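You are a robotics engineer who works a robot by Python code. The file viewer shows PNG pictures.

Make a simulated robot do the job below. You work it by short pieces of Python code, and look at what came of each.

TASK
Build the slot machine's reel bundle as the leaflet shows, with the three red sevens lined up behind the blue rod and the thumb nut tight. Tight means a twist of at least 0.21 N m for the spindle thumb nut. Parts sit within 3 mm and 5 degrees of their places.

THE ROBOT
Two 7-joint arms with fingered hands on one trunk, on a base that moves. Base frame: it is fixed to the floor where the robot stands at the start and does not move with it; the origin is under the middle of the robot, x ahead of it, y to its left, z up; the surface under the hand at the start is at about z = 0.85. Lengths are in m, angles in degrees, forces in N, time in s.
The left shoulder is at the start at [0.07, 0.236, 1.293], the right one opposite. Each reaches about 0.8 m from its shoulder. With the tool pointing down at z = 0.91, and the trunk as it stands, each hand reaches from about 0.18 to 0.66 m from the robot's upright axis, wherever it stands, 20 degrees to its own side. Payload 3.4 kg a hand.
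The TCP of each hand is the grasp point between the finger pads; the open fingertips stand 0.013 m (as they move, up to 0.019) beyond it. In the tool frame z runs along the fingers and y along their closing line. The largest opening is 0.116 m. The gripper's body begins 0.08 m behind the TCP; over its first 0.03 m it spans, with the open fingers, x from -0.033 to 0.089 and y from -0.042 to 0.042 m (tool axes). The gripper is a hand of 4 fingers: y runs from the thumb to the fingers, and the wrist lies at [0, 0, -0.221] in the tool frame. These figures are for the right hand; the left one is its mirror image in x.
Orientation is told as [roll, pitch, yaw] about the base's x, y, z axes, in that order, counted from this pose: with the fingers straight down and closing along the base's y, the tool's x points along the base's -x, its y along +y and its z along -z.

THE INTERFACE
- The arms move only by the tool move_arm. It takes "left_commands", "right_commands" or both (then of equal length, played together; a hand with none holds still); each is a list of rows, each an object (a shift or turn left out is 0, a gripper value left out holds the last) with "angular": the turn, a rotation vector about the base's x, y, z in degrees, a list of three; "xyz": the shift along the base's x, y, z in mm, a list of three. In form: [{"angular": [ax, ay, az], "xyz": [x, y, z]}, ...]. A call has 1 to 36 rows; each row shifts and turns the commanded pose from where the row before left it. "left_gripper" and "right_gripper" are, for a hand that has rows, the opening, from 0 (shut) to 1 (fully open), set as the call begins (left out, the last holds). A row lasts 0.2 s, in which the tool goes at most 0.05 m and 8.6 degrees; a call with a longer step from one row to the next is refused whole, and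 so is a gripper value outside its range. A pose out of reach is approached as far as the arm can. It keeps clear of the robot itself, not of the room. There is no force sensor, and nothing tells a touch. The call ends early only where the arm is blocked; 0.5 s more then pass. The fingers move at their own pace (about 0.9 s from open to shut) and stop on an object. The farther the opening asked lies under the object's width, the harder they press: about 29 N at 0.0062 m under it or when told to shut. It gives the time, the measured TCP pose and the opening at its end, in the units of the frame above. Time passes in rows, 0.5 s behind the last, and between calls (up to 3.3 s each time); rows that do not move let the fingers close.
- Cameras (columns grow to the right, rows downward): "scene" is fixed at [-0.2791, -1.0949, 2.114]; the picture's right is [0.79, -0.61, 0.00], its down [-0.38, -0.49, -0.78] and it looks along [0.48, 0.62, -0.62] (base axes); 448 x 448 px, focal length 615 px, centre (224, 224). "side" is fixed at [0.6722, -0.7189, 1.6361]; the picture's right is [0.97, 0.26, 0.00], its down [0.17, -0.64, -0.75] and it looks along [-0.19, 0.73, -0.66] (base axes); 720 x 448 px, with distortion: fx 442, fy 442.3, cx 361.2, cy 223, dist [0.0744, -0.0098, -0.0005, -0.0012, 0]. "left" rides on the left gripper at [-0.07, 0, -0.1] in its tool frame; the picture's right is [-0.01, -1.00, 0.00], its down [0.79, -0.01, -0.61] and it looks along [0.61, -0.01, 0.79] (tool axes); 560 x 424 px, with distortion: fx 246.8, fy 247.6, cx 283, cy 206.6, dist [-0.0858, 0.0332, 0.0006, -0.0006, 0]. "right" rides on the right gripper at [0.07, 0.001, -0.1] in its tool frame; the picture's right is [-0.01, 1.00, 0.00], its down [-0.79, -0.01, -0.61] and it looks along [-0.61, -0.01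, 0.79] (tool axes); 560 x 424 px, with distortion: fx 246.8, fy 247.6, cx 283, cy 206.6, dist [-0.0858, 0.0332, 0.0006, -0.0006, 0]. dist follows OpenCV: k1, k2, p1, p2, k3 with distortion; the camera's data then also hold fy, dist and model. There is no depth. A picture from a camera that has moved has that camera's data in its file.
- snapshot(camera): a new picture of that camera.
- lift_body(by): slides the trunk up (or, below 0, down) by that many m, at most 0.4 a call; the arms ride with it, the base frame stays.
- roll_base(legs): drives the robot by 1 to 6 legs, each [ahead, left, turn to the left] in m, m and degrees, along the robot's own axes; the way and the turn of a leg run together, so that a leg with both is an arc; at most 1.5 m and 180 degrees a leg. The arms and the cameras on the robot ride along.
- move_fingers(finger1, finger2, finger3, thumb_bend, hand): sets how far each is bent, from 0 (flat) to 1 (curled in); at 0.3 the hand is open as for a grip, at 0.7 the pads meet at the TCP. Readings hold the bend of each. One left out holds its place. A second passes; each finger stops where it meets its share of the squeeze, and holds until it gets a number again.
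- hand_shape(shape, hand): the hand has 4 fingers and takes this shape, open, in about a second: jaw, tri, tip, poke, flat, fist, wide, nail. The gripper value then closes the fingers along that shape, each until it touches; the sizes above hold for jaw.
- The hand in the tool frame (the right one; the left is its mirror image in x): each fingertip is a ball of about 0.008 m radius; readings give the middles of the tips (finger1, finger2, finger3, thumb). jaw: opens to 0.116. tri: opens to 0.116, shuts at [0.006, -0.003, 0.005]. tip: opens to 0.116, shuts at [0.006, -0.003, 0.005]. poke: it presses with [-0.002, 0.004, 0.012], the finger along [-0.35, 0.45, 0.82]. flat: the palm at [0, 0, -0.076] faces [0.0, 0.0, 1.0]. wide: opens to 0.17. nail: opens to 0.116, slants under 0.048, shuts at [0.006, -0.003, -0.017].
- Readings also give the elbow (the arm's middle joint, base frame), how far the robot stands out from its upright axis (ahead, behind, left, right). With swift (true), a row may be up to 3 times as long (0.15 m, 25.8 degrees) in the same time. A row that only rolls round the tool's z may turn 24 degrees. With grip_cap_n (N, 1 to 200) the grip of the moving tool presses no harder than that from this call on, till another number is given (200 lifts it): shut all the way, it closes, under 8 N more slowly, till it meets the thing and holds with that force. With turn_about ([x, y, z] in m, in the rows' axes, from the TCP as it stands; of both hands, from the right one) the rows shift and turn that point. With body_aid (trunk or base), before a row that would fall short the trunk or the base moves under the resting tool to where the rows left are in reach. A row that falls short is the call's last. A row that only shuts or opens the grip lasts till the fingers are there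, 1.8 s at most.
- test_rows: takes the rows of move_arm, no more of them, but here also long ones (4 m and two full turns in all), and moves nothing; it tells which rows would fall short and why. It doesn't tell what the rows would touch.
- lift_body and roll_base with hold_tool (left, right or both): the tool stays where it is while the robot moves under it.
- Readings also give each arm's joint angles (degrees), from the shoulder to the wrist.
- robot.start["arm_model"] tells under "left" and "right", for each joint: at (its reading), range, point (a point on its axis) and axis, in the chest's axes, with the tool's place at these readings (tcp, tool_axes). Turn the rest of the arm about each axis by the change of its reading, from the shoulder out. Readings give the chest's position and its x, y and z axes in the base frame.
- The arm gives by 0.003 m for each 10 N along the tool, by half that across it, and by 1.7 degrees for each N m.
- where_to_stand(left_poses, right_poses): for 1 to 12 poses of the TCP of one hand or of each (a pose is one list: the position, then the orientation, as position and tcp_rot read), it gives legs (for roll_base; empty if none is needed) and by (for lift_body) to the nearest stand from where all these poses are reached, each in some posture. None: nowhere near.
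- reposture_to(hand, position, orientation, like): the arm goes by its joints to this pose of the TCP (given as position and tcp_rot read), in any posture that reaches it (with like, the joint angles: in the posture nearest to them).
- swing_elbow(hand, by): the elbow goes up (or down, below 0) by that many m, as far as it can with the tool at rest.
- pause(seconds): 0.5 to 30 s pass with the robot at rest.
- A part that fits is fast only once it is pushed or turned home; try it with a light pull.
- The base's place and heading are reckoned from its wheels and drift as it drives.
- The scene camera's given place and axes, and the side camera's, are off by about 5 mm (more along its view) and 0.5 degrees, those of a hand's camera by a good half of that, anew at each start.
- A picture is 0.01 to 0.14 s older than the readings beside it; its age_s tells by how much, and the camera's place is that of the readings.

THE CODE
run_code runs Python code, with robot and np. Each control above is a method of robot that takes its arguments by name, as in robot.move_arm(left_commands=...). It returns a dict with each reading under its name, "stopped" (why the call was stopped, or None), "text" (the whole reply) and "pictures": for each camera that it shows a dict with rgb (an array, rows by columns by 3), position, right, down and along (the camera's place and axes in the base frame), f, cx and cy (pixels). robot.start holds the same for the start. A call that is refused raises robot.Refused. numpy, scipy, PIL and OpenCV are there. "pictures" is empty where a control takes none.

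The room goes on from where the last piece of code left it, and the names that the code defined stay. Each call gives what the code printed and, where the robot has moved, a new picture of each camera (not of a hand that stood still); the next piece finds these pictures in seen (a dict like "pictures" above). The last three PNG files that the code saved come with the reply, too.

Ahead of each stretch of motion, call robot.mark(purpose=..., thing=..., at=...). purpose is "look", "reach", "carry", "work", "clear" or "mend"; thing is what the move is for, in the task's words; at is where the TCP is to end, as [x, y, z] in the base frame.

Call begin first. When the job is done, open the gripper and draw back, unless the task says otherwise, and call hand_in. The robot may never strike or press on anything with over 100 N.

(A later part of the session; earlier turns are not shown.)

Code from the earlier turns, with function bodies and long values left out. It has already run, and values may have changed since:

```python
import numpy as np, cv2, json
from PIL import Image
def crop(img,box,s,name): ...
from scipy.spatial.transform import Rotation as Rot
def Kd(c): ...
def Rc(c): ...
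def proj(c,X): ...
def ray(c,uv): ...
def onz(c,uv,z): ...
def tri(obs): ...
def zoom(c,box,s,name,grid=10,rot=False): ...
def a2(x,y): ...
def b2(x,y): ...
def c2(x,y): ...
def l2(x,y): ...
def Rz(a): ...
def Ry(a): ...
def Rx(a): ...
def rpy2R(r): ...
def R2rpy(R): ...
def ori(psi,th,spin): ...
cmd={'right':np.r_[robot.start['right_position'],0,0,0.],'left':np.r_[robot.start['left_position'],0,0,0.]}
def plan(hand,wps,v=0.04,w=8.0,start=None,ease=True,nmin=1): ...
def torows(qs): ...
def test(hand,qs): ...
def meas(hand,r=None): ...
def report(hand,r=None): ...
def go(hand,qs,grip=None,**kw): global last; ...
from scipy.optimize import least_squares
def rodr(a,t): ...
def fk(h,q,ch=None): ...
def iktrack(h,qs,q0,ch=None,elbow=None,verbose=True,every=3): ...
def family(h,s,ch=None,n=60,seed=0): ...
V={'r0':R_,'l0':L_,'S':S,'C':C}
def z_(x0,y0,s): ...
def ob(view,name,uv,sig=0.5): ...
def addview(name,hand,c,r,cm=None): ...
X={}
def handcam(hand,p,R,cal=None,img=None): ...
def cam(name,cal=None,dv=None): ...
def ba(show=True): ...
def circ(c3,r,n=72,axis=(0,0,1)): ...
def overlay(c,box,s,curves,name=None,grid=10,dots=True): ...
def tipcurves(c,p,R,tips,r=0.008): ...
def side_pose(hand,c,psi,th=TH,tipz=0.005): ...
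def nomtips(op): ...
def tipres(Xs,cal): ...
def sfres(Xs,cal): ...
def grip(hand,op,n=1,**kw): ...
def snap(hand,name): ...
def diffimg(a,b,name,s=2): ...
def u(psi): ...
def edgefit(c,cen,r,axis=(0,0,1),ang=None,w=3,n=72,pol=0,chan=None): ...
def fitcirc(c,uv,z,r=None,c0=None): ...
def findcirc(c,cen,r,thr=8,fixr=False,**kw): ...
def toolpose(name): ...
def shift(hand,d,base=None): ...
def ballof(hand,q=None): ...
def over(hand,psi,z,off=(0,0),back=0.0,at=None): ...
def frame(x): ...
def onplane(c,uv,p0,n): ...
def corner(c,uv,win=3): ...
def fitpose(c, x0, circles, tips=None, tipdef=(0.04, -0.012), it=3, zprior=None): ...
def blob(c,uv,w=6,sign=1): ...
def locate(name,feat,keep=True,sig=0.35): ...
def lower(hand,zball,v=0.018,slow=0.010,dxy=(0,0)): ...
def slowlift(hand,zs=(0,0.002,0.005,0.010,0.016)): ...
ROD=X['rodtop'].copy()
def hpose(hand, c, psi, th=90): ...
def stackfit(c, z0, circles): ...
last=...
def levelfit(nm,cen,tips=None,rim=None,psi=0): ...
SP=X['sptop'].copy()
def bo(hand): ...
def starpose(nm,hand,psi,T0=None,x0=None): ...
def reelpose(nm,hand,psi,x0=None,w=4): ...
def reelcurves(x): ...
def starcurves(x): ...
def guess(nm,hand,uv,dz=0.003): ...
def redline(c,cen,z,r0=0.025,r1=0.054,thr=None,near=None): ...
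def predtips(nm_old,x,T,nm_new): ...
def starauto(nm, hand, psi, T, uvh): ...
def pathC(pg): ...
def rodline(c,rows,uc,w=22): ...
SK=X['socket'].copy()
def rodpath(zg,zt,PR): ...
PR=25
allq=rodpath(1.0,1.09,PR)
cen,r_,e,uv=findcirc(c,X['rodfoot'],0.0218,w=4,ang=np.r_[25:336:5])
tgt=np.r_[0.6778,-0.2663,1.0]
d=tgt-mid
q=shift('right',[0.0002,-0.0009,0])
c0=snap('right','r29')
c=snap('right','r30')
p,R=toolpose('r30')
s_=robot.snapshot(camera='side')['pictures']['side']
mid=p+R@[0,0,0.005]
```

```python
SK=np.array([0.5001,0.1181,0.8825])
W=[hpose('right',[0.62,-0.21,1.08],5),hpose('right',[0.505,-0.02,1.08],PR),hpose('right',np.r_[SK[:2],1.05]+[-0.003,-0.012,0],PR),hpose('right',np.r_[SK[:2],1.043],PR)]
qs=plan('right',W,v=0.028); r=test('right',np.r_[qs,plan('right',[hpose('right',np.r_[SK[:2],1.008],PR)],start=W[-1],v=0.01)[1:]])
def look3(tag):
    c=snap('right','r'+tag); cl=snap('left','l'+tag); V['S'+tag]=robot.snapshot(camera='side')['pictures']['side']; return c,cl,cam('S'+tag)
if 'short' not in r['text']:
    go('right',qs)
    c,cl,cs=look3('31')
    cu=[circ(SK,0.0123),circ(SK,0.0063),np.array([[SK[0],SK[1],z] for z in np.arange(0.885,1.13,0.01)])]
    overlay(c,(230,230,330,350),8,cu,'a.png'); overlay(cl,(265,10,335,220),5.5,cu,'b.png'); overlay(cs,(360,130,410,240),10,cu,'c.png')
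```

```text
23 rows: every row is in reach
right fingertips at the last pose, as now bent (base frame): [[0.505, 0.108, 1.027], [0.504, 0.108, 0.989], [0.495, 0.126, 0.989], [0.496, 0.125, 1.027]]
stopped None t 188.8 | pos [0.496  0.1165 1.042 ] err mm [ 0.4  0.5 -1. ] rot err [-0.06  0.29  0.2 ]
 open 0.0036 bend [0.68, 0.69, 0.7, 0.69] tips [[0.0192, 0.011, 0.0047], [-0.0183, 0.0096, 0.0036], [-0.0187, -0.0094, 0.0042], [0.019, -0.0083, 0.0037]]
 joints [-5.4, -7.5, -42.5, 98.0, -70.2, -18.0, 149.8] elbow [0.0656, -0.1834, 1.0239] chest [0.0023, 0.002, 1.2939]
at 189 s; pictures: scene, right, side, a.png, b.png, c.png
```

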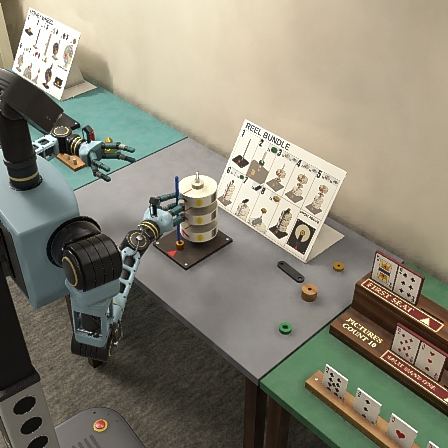

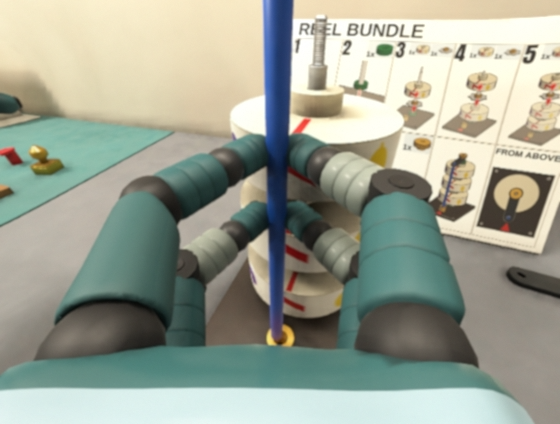

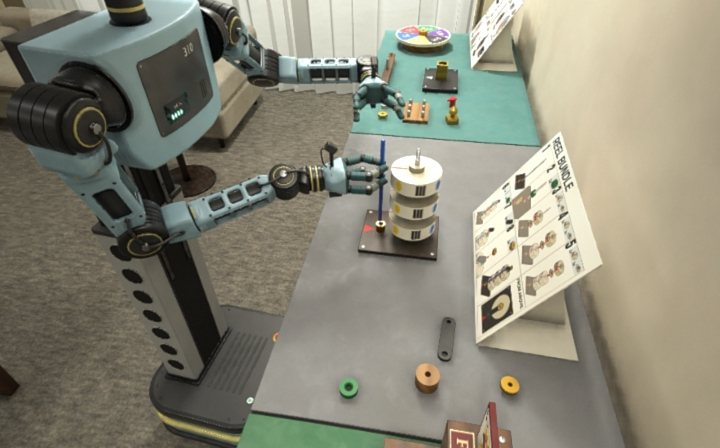

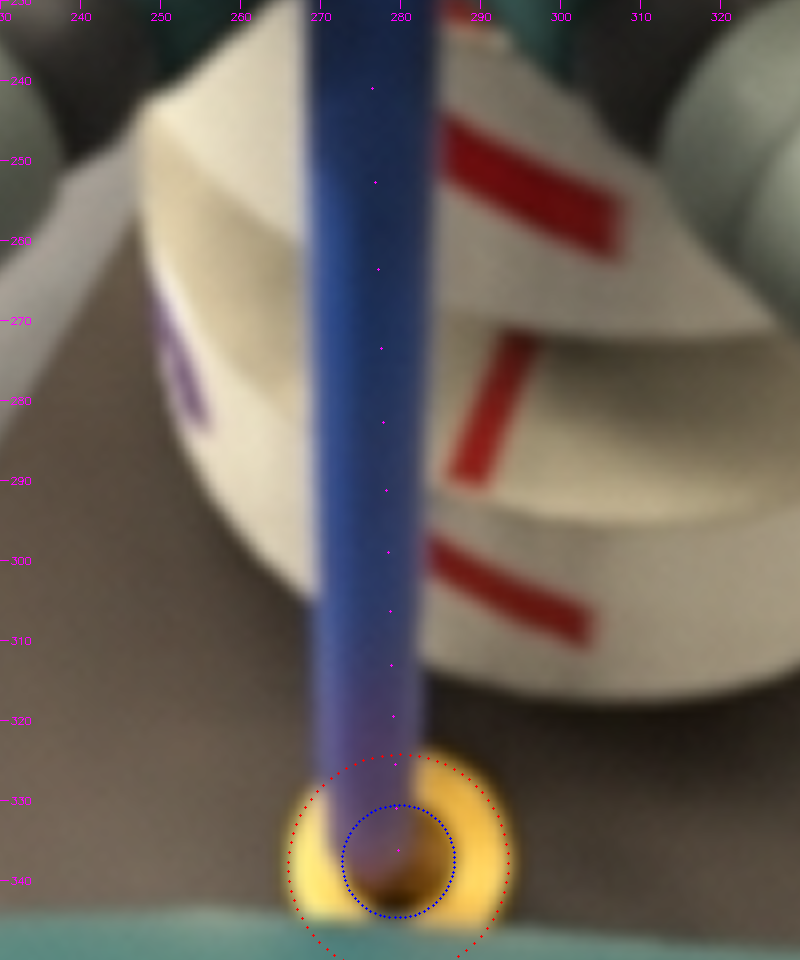

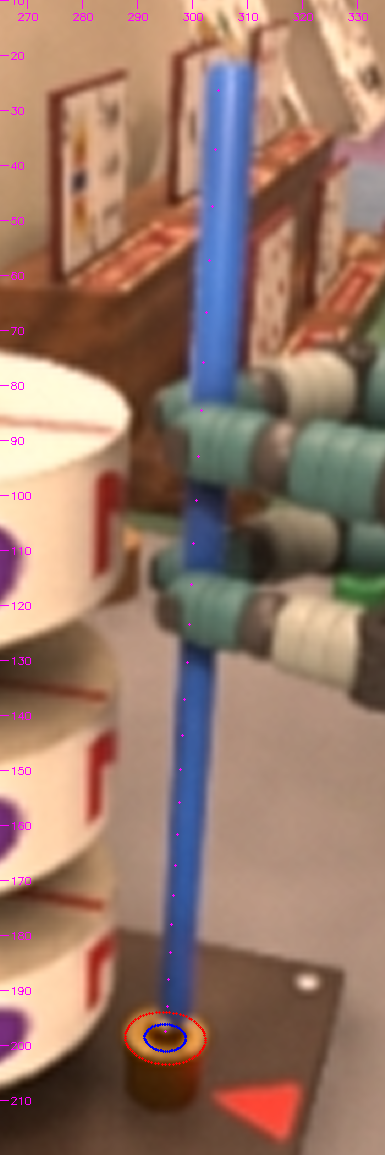

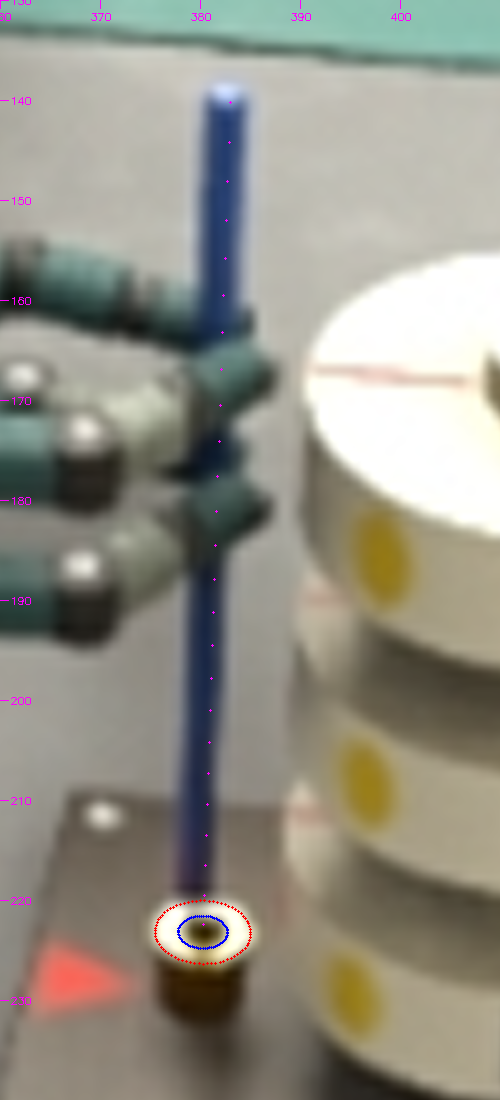

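```python
def rodcentres(c,zs,a,b,w):
    # centre of the blue band near the projected line a->b at heights zs
    img=c['rgb'].astype(float); m=(img[:,:,2]-img[:,:,0])/(img.sum(2)+40); out=[]
    for z in zs:
        P_=a+(b-a)*(z-a[2])/(b[2]-a[2]); uv=proj(c,P_)[0]; r=int(round(uv[1])); u0=int(round(uv[0]))
        if r<1 or r>=img.shape[0]-1: continue
        s=m[r-1:r+2,u0-w:u0+w+1].mean(0); s=s-np.median(np.r_[s[:2],s[-2:]]); 
        if s.max()<0.06: continue
        s=np.clip(s,0.3*s.max(),0.6*s.max())-0.3*s.max(); out.append((u0-w+(s*np.arange(len(s))).sum()/s.sum(),r))
    return np.array(out)
def rodfit(views,a,b,zf=0.89,zt=1.12):
    Ds=[(c,rodcentres(c,zs,a,b,w),sg) for c,zs,w,sg in views]
    def res(x):
        A=np.r_[x[:2],zf];B=np.r_[x[2:],zt]; r=[]
        for c,D,sg in Ds:
            if len(D)==0: continue
            n=np.cross(A-c['position'],B-c['position']); n/=np.linalg.norm(n); r.append(ray(c,D)@n*c['f']/sg)
        return np.concatenate(r)
    s=least_squares(res,np.r_[a[:2],b[:2]],x_scale=1e-3,loss='soft_l1'); print('res',np.round(s.fun,1)); return np.r_[s.x[:2],zf],np.r_[s.x[2:],zt]
def locleft(nm):
    c=cam(nm); return locate(nm,{k:blob(c,proj(c,X[k])[0],4) for k in ['s1','s2','s3']},keep=False,sig=0.3)
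cl=locleft('l31'); c=locate('r31',{'socket':(279.9,337.4),'sptop':blob(c,proj(c,X['sptop'])[0]+[0,1],3,-1)*[1,0]+proj(c,X['sptop'])[0]*[0,1]},keep=False,sig=0.7) if False else cam('r31')
a,b=np.r_[SK[:2],0.89],np.r_[SK[:2],1.12]
A,B=rodfit([(c,np.r_[0.905:1.0:0.015,1.085:1.12:0.01],22,0.4),(cl,np.r_[0.90:1.0:0.015,1.085:1.12:0.01],10,0.4),(cs,np.r_[0.91:1.0:0.015,1.085:1.12:0.01],6,0.4)],a,b)
print('foot',(A-SK)*1000,'top',(B-SK)*1000)
```

```text
located l31 [ 0.22 -0.02 -0.72] [ 0.13 -0.03 -0.02] res [-0.1  0.9  0.1 -0.4 -0.  -0.2]
res [-1.9  0.9 -0.5  0.8  0.4  0.8 -4.8  0.1 -0.2  0.  -0.2 -0.   0.   0.2  0.1  0.2  0.3  0.2  0.1  0.7  0.4 -0.1 -0.1  0.2  0.1  0.4  0.4  0.7  0.7  0.8  0.9]
foot [-3.2864  2.5062  7.5   ] top [ -0.879   -3.6636 237.5   ]
at 189 s; pictures: none, as the robot has not moved
```

```python
def toq(p,R,ref):
    s=least_squares(lambda a:Rot.from_matrix(ori(*a)@R.T).as_rotvec(),ref[3:]); return np.r_[p,s.x]
def rigid(q,Rr,about,d):
    return toq(about+Rr@(q[:3]-about)+d,Rr@ori(*q[3:]),q)
dirv=(B-A)/np.linalg.norm(B-A); Rr=Rot.from_rotvec(np.cross(dirv,[0,0,1])).as_matrix()
q=rigid(cmd['right'],Rr,A,np.r_[(SK-A)[:2],-0.004]); print(q,q-cmd['right'])
go('right',plan('right',[q],v=0.003,ease=False))
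c,cl,cs=look3('32'); cl=locleft('l32')
A,B=rodfit([(c,np.r_[0.905:0.98:0.015,1.085:1.12:0.01],22,0.4),(cl,np.r_[0.90:1.0:0.015,1.085:1.12:0.01],10,0.4),(cs,np.r_[0.91:1.0:0.015,1.085:1.12:0.01],6,0.4)],a,b)
print('foot',(A-SK)*1000,'top',(B-SK)*1000)
overlay(c,(250,290,310,350),12,cu,'a.png'); overlay(cl,(275,160,320,220),14,cu,'b.png');
```

```text
[  0.4973   0.1176   1.039   24.9985  89.894  181.6457] [ 0.0017  0.0016 -0.004  -0.0015 -0.106   1.6457]
stopped None t 189.5 | pos [0.497  0.1181 1.0385] err mm [-0.3  0.5 -0.5] rot err [-0.07  0.05  0.1 ]
 open 0.0036 bend [0.68, 0.69, 0.7, 0.69] tips [[0.0192, 0.011, 0.0047], [-0.0183, 0.0096, 0.0036], [-0.0187, -0.0094, 0.0042], [0.019, -0.0083, 0.0037]]
 joints [-5.3, -7.7, -42.3, 97.1, -72.0, -17.6, 150.0] elbow [0.0637, -0.1771, 1.022] chest [0.0022, 0.0021, 1.2939]
located l32 [ 0.24 -0.07 -0.84] [ 0.15 -0.03 -0.04] res [-0.1  1.1  0.  -0.5 -0.  -0.2]
res [ 0.6  0.  -0.6  0.1 -0.2 -0.2  0.1  0.1 -0.1  0.   0.   0.2  0.4  0.1  0.4 -0.   0.6  0.4  0.8  0.  -0.1  0.2  0.3  0.7  0.6  0.9  1.   1.   1. ]
foot [-0.9902 -1.0708  7.5   ] top [ -1.4128  -0.421  237.5   ]
at 190 s; pictures: scene, right, side, a.png, b.png
```

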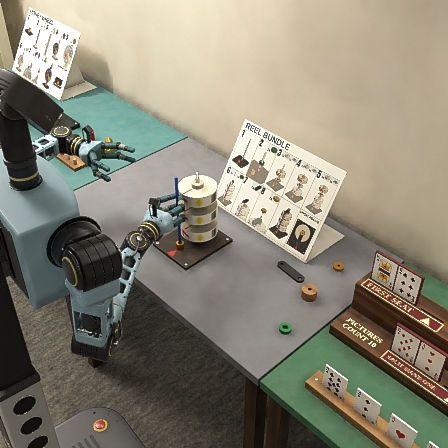

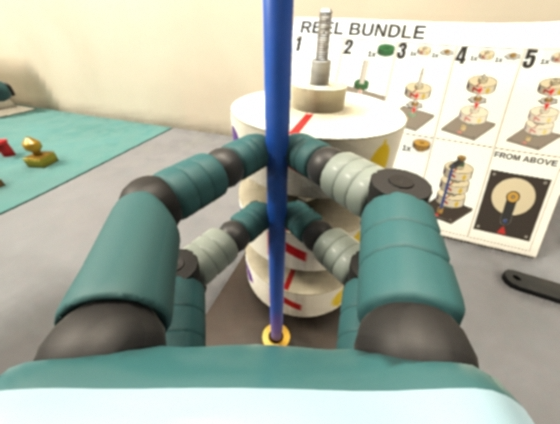

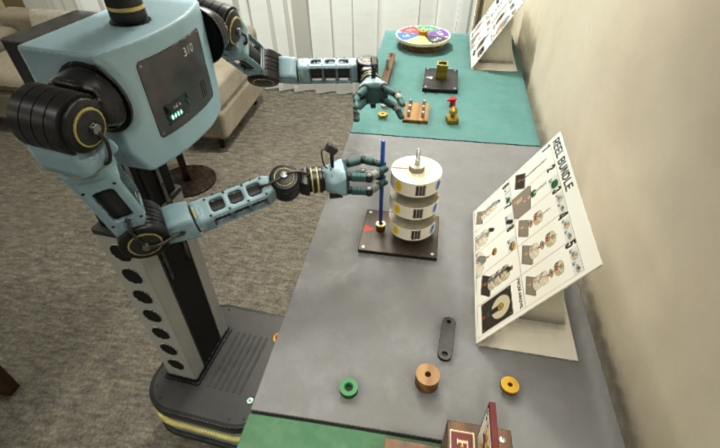

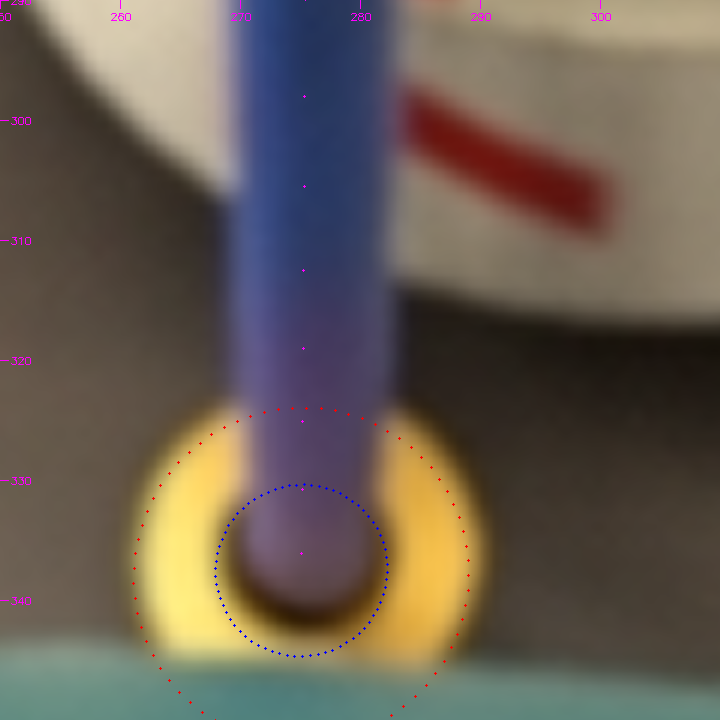

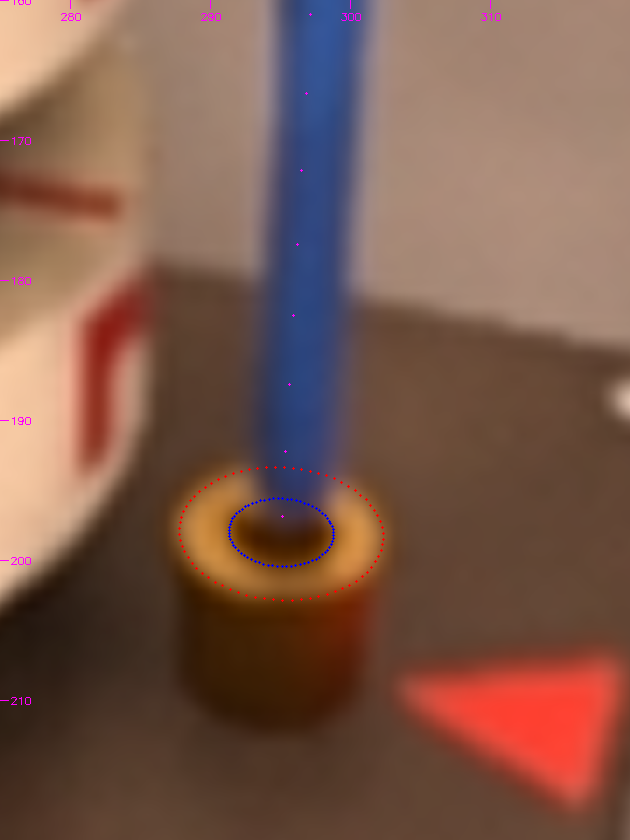

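```python
def rodtop(cl):
    P_=np.r_[SK[:2],1.1]; u0=int(round(proj(cl,P_)[0][0])); img=cl['rgb'].astype(float); m=((img[:,:,2]-img[:,:,0])/(img.sum(2)+40))[:,u0-1:u0+4].mean(1)
    r=np.where(m[5:80]>0.03)[0][0]+5; f=r-1+(0.03-m[r-1])/(m[r]-m[r-1])
    return onplane(cl,[(u0+1,f)],P_,u(-70))[0][2]
print('top now',rodtop(cl),'hand',toolpose('r32')[0][2])
e_=0.0012*u(PR)
qs=np.array([cmd['right']]+[shift('right',e_+[0,0,-z]) for z in (0.002,0.005,0.008,0.012,0.016,0.020,0.023,0.026)])
go('right',qs)
c,cl,cs=look3('33'); cl=locleft('l33'); print('top now',rodtop(cl),'hand',toolpose('r33')[0][2])
overlay(c,(230,230,330,350),6,cu,'a.png'); overlay(cl,(265,10,335,220),5.5,cu,'b.png');
```

```text
top now 1.1243374305896299 hand 1.038178362472727
stopped None t 191.7 | pos [0.498  0.1175 1.0129] err mm [-0.3 -0.6 -0.1] rot err [0.01 0.13 0.1 ]
 open 0.0035 bend [0.68, 0.69, 0.69, 0.69] tips [[0.0192, 0.011, 0.0047], [-0.0183, 0.0096, 0.0036], [-0.0187, -0.0094, 0.0042], [0.019, -0.0083, 0.0037]]
 joints [-3.7, -6.6, -42.9, 91.9, -85.4, -17.6, 165.9] elbow [0.0722, -0.1848, 1.0239] chest [0.0022, 0.002, 1.2937]
located l33 [ 0.25 -0.05 -0.76] [ 0.13 -0.02 -0.01] res [-0.1  0.9  0.  -0.5  0.  -0.1]
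top now 1.0992197816547935 hand 1.0122375151914604
at 192 s; pictures: scene, right, side, a.png, b.png
```

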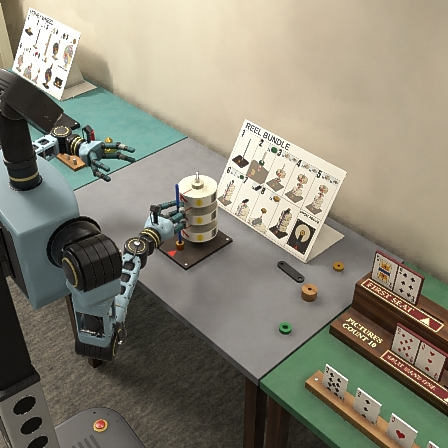

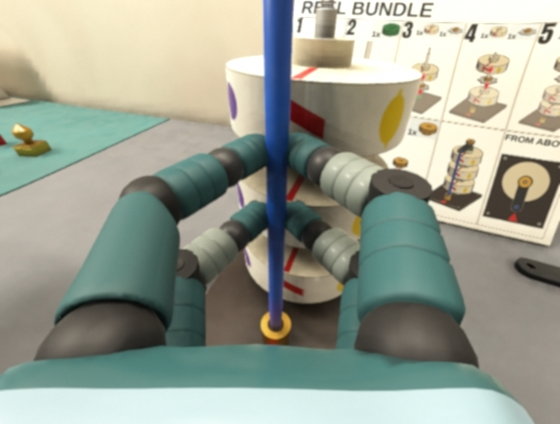

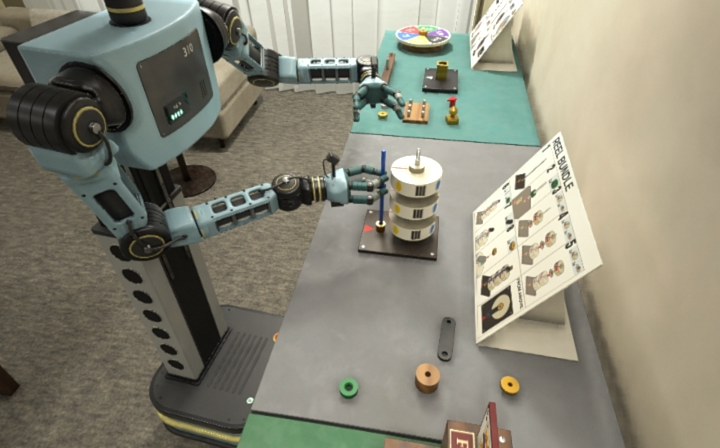

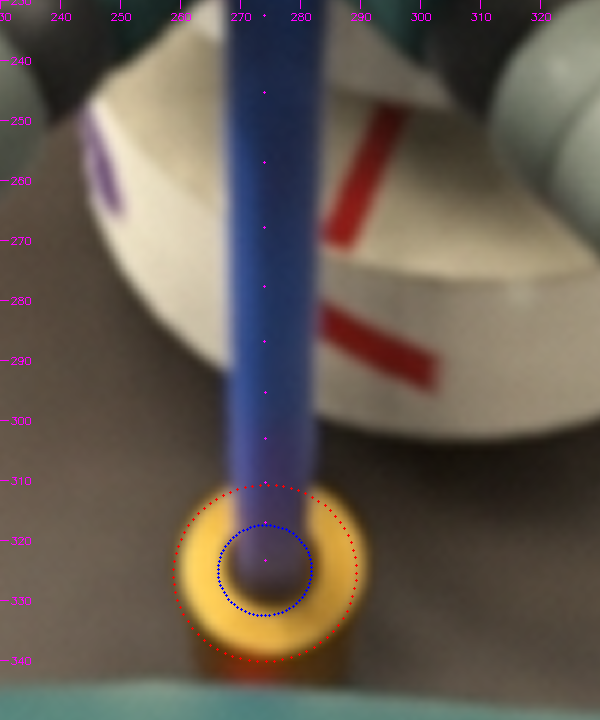

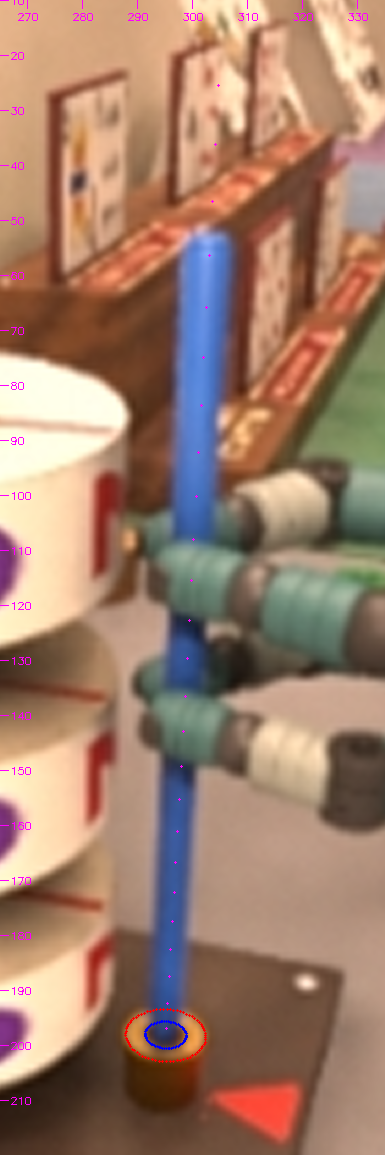

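```python
robot.mark(purpose='work',thing='blue rod',at=[float(x) for x in shift('right',[0,0,-0.004])[:3]])
go('right',np.array([shift('right',[0,0,-z]) for z in (0,0.0015,0.003,0.004)]))
c,cl,cs=look3('34'); cl=locleft('l34'); print('top now',rodtop(cl),'hand',toolpose('r34')[0][2])
Image.fromarray(np.hstack([zoom(V[k],(280,40,330,150),8,None) for k in ('l33','l34')])).save('a.png')
```

```text
stopped None t 192.5 | pos [0.4977 0.1179 1.0127] err mm [-0.6 -0.2  3.7] rot err [ 0.02 -0.17  0.  ]
 open 0.0036 bend [0.68, 0.69, 0.69, 0.69] tips [[0.0196, 0.0109, 0.0042], [-0.0183, 0.0096, 0.0036], [-0.0187, -0.0094, 0.0042], [0.019, -0.0083, 0.0037]]
 joints [-3.3, -6.5, -43.1, 91.3, -87.1, -17.8, 168.0] elbow [0.0744, -0.1866, 1.0236] chest [0.0003, 0.0014, 1.2926]
located l34 [-0.27  0.3  -1.18] [ 0.18  0.01 -0.04] res [-0.1  1.   0.1 -0.4 -0.  -0.1]
top now 1.0985268351926991 hand 1.0106255497151742
at 193 s; pictures: scene, right, side, a.png
```

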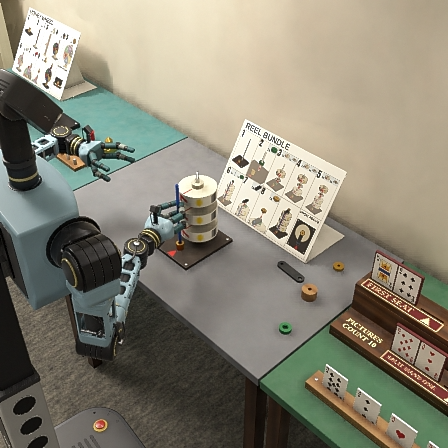

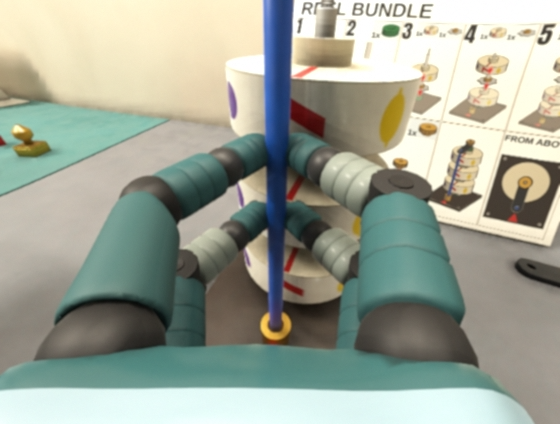

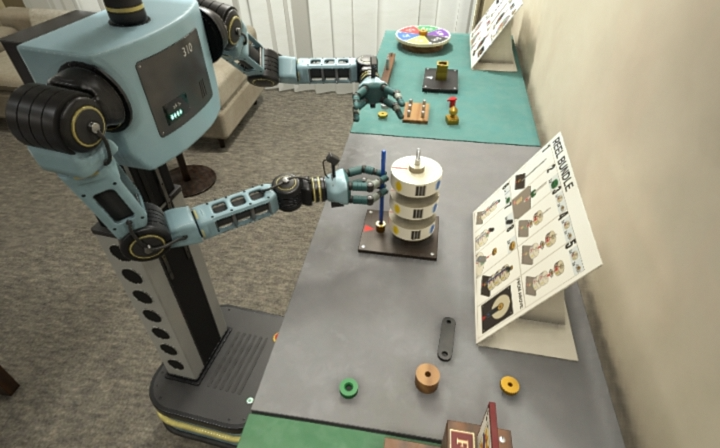

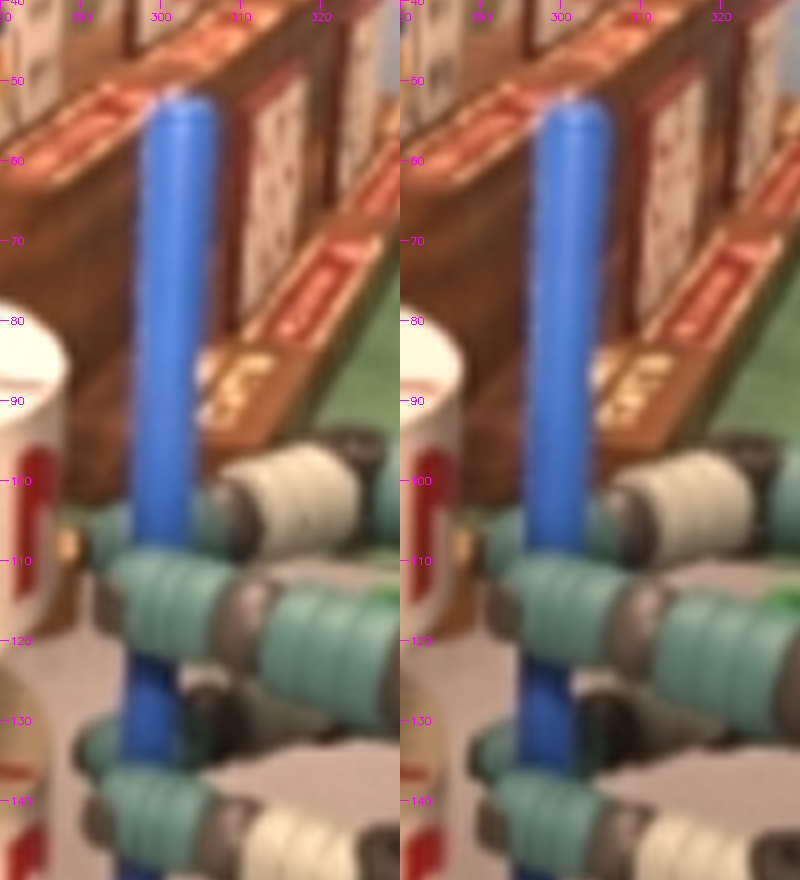

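```python
gB=X['greenB'].copy(); T2_=45; pg=5
q0=shift('right',[0,0,0.0035]); w1=shift('right',-0.035*u(PR)+[0,0,0.012],q0)
W=[w1,hpose('right',[0.46,0.0,1.04],22,82),side_pose('right',[0.51,-0.22,0.97],10,56),side_pose('right',gB+[-0.002,0.005,0.04],pg,T2_+1),side_pose('right',gB+[0,0,0.014],pg,T2_)]
qs=plan('right',W,start=q0,v=0.033)
g_=side_pose('right',np.r_[gB[:2],0.858],pg,T2_)
def over2(psi,z,th,off=(0,0),at=None):
    at=SP if at is None else at
    return side_pose('right',np.r_[at[:2],z]-Rz(psi)@np.r_[off[0],off[1],0],psi,th)
W2=[shift('right',[0,0.003,0.05],g_),side_pose('right',[0.555,-0.10,1.07],25,T2_),over2(35,1.135,T2_,at=SP+[-0.005,-0.06,0]),over2(35,1.128,T2_),over2(35,1.08,T2_)]
allq=np.r_[[cmd['right']],qs,[g_],plan('right',W2,start=g_,v=0.035)[1:]]
o=iktrack('right',allq,last['right_joint angles'],every=4); r=test('right',allq)
if 'short' not in r['text']:
    robot.mark(purpose='clear',thing='blue rod',at=[float(x) for x in w1[:3]])
    go('right',np.array([cmd['right'],q0,q0,q0]),grip=0.03/0.116,grip_cap_n=200)
    k=int(np.argmin(np.linalg.norm(qs[:,:3]-w1[:3],axis=1)))+1
    go('right',qs[:k+1])
    c,cl,cs=look3('35'); cl=locleft('l35'); print('top now',rodtop(cl))
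    robot.mark(purpose='reach',thing='green spacer',at=[float(x) for x in g_[:3]])
    go('right',qs[k:],grip=0.054/0.116)
    c=snap('right','r36'); cen,r_,e,uv=findcirc(c,gB,0.0087,w=5); print(cen,r_,e)
    overlay(c,(190,120,370,310),5,[circ(cen,0.017),circ(cen,0.0087)],'a.png')
```

```text
0 [  0.498   0.118   1.009  24.998  89.894 181.646] [ -3.  -7. -43.  90. -88. -18. 169.] elb [ 0.08 -0.19  1.02] err 0.0
4 [  0.459   0.065   1.034  24.221  87.786 181.004] [-13.   2. -42. 110. -63. -20. 144.] elb [ 0.03 -0.23  1.02] err 0.0
8 [  0.462  -0.059   1.036  19.446  76.062 180.   ] [-11.  26. -37. 130. -30. -39. 133.] elb [ 0.04 -0.34  1.04] err 0.0
12 [  0.5    -0.173   1.006  12.656  61.507 180.   ] [ -5.  42. -26. 129.  -1. -49. 132.] elb [ 0.08 -0.41  1.08] err 0.0
16 [  0.536  -0.281   0.955   6.442  49.649 180.   ] [  2.  52. -22. 114.  20. -47. 127.] elb [ 0.1  -0.44  1.12] err 0.0
20 [  0.55   -0.317   0.875   5.     45.    180.   ] [  6.  48. -28.  96.  24. -39. 120.] elb [ 0.11 -0.43  1.1 ] err 0.0
24 [  0.552  -0.278   0.984   8.26   45.    180.   ] [ 12.  53. -25. 113.  32. -55. 121.] elb [ 0.13 -0.45  1.13] err 0.0
28 [  0.559  -0.16    1.056  19.628  45.    180.   ] [ 29.  41. -34. 117.  34. -71. 116.] elb [ 0.2  -0.4   1.12] err 0.0
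32 [  0.57   -0.037   1.118  29.662  45.    180.   ] [ 46.  23. -43. 108.  35. -81. 114.] elb [ 0.27 -0.33  1.13] err 0.0
36 [  0.583   0.094   1.151  35.     45.    180.   ] [ 59.   2. -50.  88.  32. -80. 114.] elb [ 0.31 -0.23  1.17] err 0.0
39 [  0.586   0.132   1.097  35.     45.    180.   ] [ 56.  -2. -55.  80.  27. -72. 116.] elb [ 0.3  -0.2   1.15] err 0.0
39 rows: every row is in reach
right fingertips at the last pose, as now bent (base frame): [[0.605, 0.132, 1.107], [0.583, 0.117, 1.08], [0.572, 0.133, 1.08], [0.594, 0.148, 1.107]]
stopped None t 193.6 | pos [0.4978 0.1179 1.0128] err mm [-0.5 -0.2  0.3] rot err [0.01 0.12 0.2 ]
 open 0.0301 bend [0.6, 0.6, 0.6, 0.59] tips [[0.0193, 0.0232, 0.0048], [-0.0191, 0.0226, 0.0047], [-0.0185, -0.0227, 0.0051], [0.0191, -0.0236, 0.0046]]
 joints [-3.7, -6.6, -42.9, 91.8, -85.8, -17.6, 166.3] elbow [0.0728, -0.1862, 1.0221] chest [0.0031, 0.0021, 1.2928]
stopped None t 195.0 | pos [0.4583 0.0668 1.0333] err mm [-0.7  1.7 -0.8] rot err [-0.2   0.03  0.06]
 open 0.0301 bend [0.6, 0.6, 0.6, 0.59] tips [[0.0193, 0.0232, 0.0048], [-0.0191, 0.0226, 0.0047], [-0.0185, -0.0227, 0.0051], [0.0191, -0.0236, 0.0046]]
 joints [-12.4, 3.2, -43.3, 110.5, -64.3, -21.0, 145.9] elbow [0.0314, -0.2336, 1.0213] chest [0.0032, 0.0019, 1.2929]
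located l35 [-0.44 -0.09 -0.83] [ 0.17 -0.01 -0.1 ] res [ 0.1  1.3  0.1 -0.5 -0.1 -0.4]
top now 1.0987293154651445
stopped None t 198.5 | pos [ 0.55   -0.318   0.8904] err mm [ 0.1 -0.7 -0.2] rot err [ 0.09 -0.19  0.17]
 open 0.0535 bend [0.52, 0.51, 0.52, 0.51] tips [[0.0195, 0.0356, 0.0049], [-0.0189, 0.0348, 0.0042], [-0.0195, -0.034, 0.0049], [0.019, -0.0349, 0.005]]
 joints [5.8, 50.8, -27.5, 99.8, 25.4, -39.7, 121.8] elbow [0.1138, -0.4403, 1.1131] chest [0.0014, 0.0016, 1.2931]
[ 0.5402 -0.3177  0.8596] 0.008716437246534592 0.030313294064761822
at 199 s; pictures: scene, right, side, a.png
```

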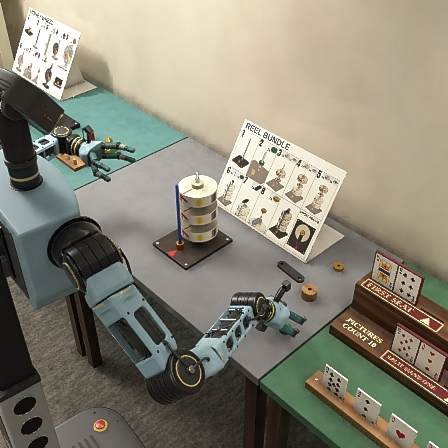

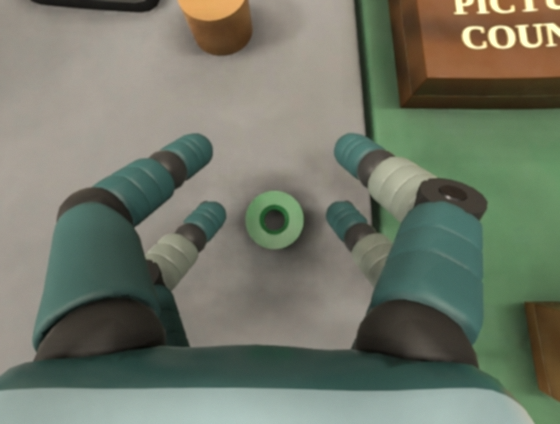

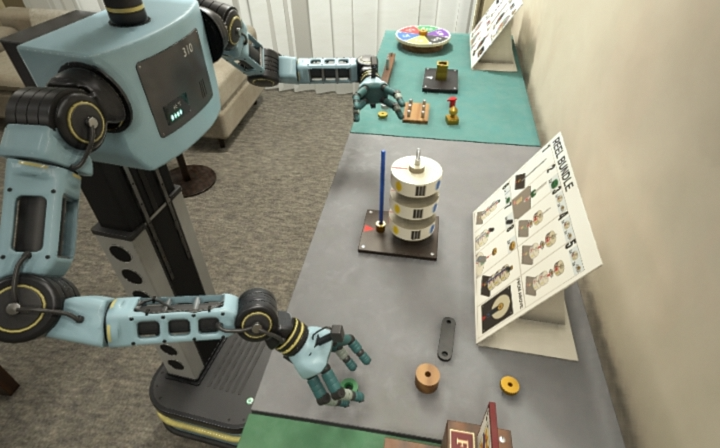

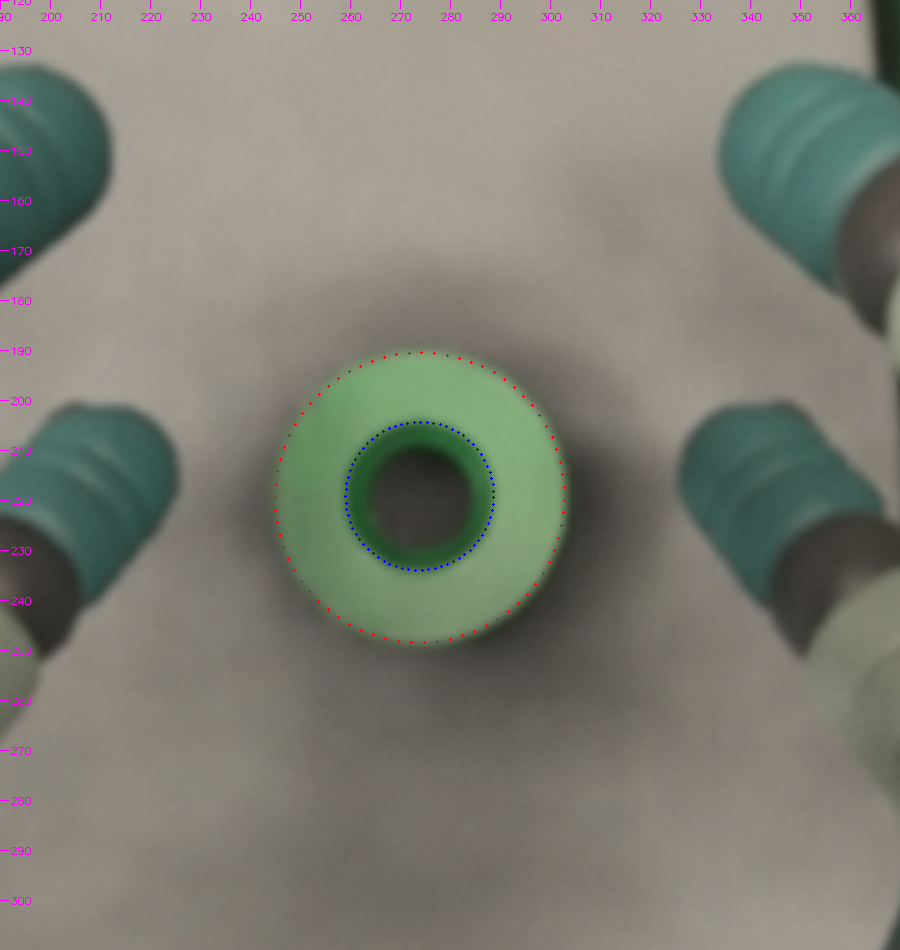

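```python
p,R=toolpose('r36'); ball=p+R@bo('right'); d=np.r_[cen[:2],0.8576]-0.0003*u(pg)-ball; print(d)
go('right',plan('right',[shift('right',d)],v=0.007))
grip('right',0.0275,n=2)
slowlift('right')
c=snap('right','r37'); p,R=toolpose('r37'); ball=p+R@bo('right')
def spacerpose(nm,psi,x0=None):
    c=cam(nm); p,R=toolpose(nm); ball=p+R@bo('right')
    cen,r_,e,uv=findcirc(c,ball+[0,0,0.002],0.0087,w=5)
    c2,r2,e2,uv=findcirc(c,cen,0.017,w=3,ang=psi+np.r_[-50:51:5,130:231:5])
    print(nm,'hole off',np.round(Rz(-psi)@(cen-ball)*1000,2),round(r_,5),'rim off',np.round(Rz(-psi)@(c2-ball)*1000,2),round(r2,5)); return cen,ball
cen,ball=spacerpose('r37',pg)
overlay(c,(190,120,370,310),5,[circ(cen,0.017),circ(cen,0.0087),circ(cen-[0,0,0.0025],0.0062),circ(cen-[0,0,0.0075],0.0062)],'a.png');
```

```text
[-0.0005  0.0011 -0.0155]
stopped None t 199.6 | pos [ 0.5504 -0.3175  0.8761] err mm [ 1.  -1.3  1.1] rot err [ 0.09 -0.19  0.07]
 open 0.0535 bend [0.52, 0.51, 0.52, 0.51] tips [[0.0195, 0.0356, 0.0049], [-0.0189, 0.0348, 0.0042], [-0.0195, -0.034, 0.0049], [0.019, -0.0349, 0.005]]
 joints [5.8, 48.8, -28.1, 97.1, 24.1, -38.0, 121.2] elbow [0.1135, -0.4302, 1.1055] chest [0.0013, 0.0017, 1.2932]
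stopped None t 200.9 | pos [ 0.5496 -0.3157  0.8761] err mm [0.2 0.5 1.1] rot err [ 0.02 -0.2   0.1 ]
 open 0.0289 bend [0.61, 0.6, 0.59, 0.6] tips [[0.0189, 0.0212, 0.005], [-0.0189, 0.0233, 0.005], [-0.0191, -0.0235, 0.0053], [0.0185, -0.0221, 0.0041]]
 joints [5.9, 48.7, -28.2, 97.1, 24.0, -38.1, 121.2] elbow [0.1154, -0.4344, 1.1063] chest [0.0018, 0.0007, 1.2933]
stopped None t 202.3 | pos [ 0.5493 -0.3172  0.8893] err mm [-0.1 -1.  -1.7] rot err [ 0.02 -0.2   0.1 ]
 open 0.0277 bend [0.61, 0.59, 0.6, 0.6] tips [[0.0189, 0.0212, 0.005], [-0.0189, 0.0233, 0.005], [-0.0195, -0.0232, 0.0051], [0.0185, -0.0221, 0.0041]]
 joints [5.3, 50.2, -27.1, 99.8, 24.9, -39.9, 121.7] elbow [0.1151, -0.4379, 1.1125] chest [0.0025, 0.001, 1.294]
r37 hole off [-0.64 -0.64  2.  ] 0.00871 rim off [-0.67 -0.64  2.  ] 0.01698
at 202 s; pictures: scene, right, side, a.png
```

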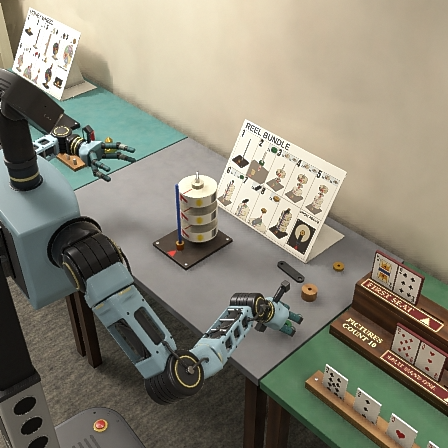

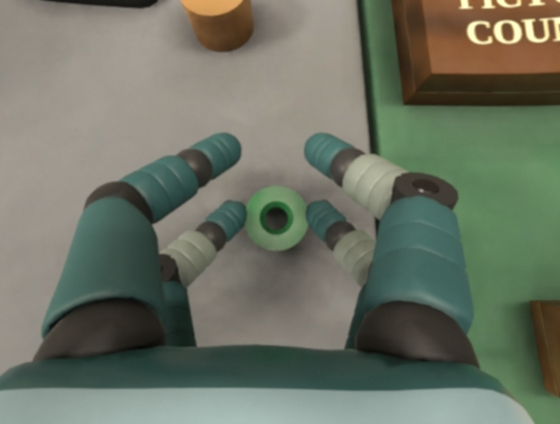

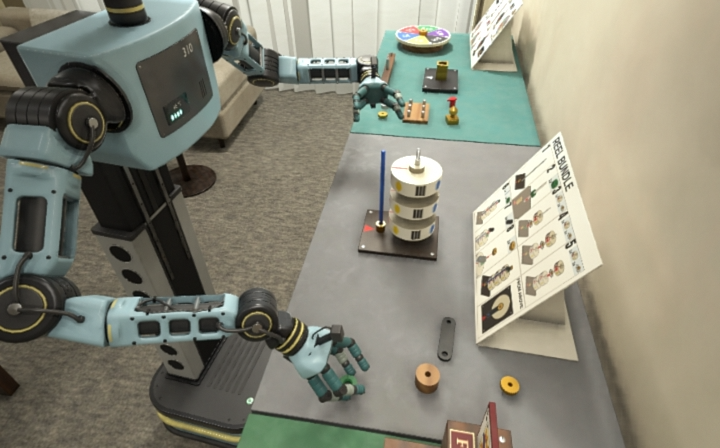

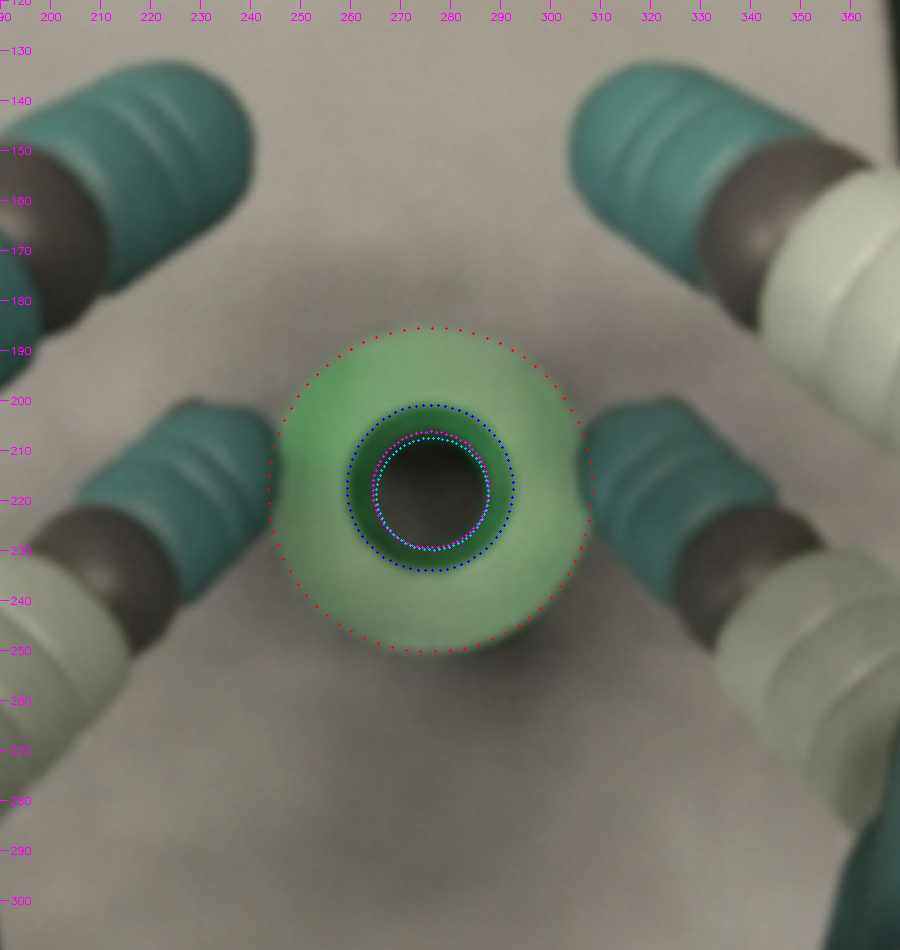

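```python
off=(-0.0006,-0.0006)
W2=[shift('right',[0,0.005,0.04]),side_pose('right',[0.555,-0.10,1.075],25,T2_),over2(35,1.135,T2_,off,at=SP+[-0.005,-0.06,0]),over2(35,1.133,T2_,off,at=SP+[-0.001,-0.01,0]),over2(35,1.125,T2_,off)]
robot.mark(purpose='carry',thing='green spacer',at=[float(x) for x in over2(35,1.08,T2_,off)[:3]])
go('right',plan('right',W2,v=0.03))
c=snap('right','r38'); cen,ball=spacerpose('r38',35); print(SP-cen)
overlay(c,(190,140,370,350),5,[circ(cen,0.017),circ(cen,0.0087),circ(SP,0.004),circ(np.r_[SK[:2],1.0985],0.005)],'a.png');
```

```text
stopped None t 207.0 | pos [0.5842 0.1324 1.142 ] err mm [-2.1 -0.   0. ] rot err [ 0.06 -0.08 -0.1 ]
 open 0.0281 bend [0.61, 0.6, 0.6, 0.6] tips [[0.0189, 0.0212, 0.005], [-0.0192, 0.0216, 0.0049], [-0.0195, -0.0232, 0.0051], [0.0185, -0.0221, 0.0041]]
 joints [60.1, -2.7, -53.0, 82.2, 29.2, -77.5, 116.4] elbow [0.3137, -0.2007, 1.1748] chest [0.0039, 0.0023, 1.2945]
r38 hole off [-0.91 -1.82  2.  ] 0.00721 rim off [-0.86 -0.15  2.  ] 0.0169
[ 0.0005  0.0014 -0.0158]
at 207 s; pictures: scene, right, side, a.png
```

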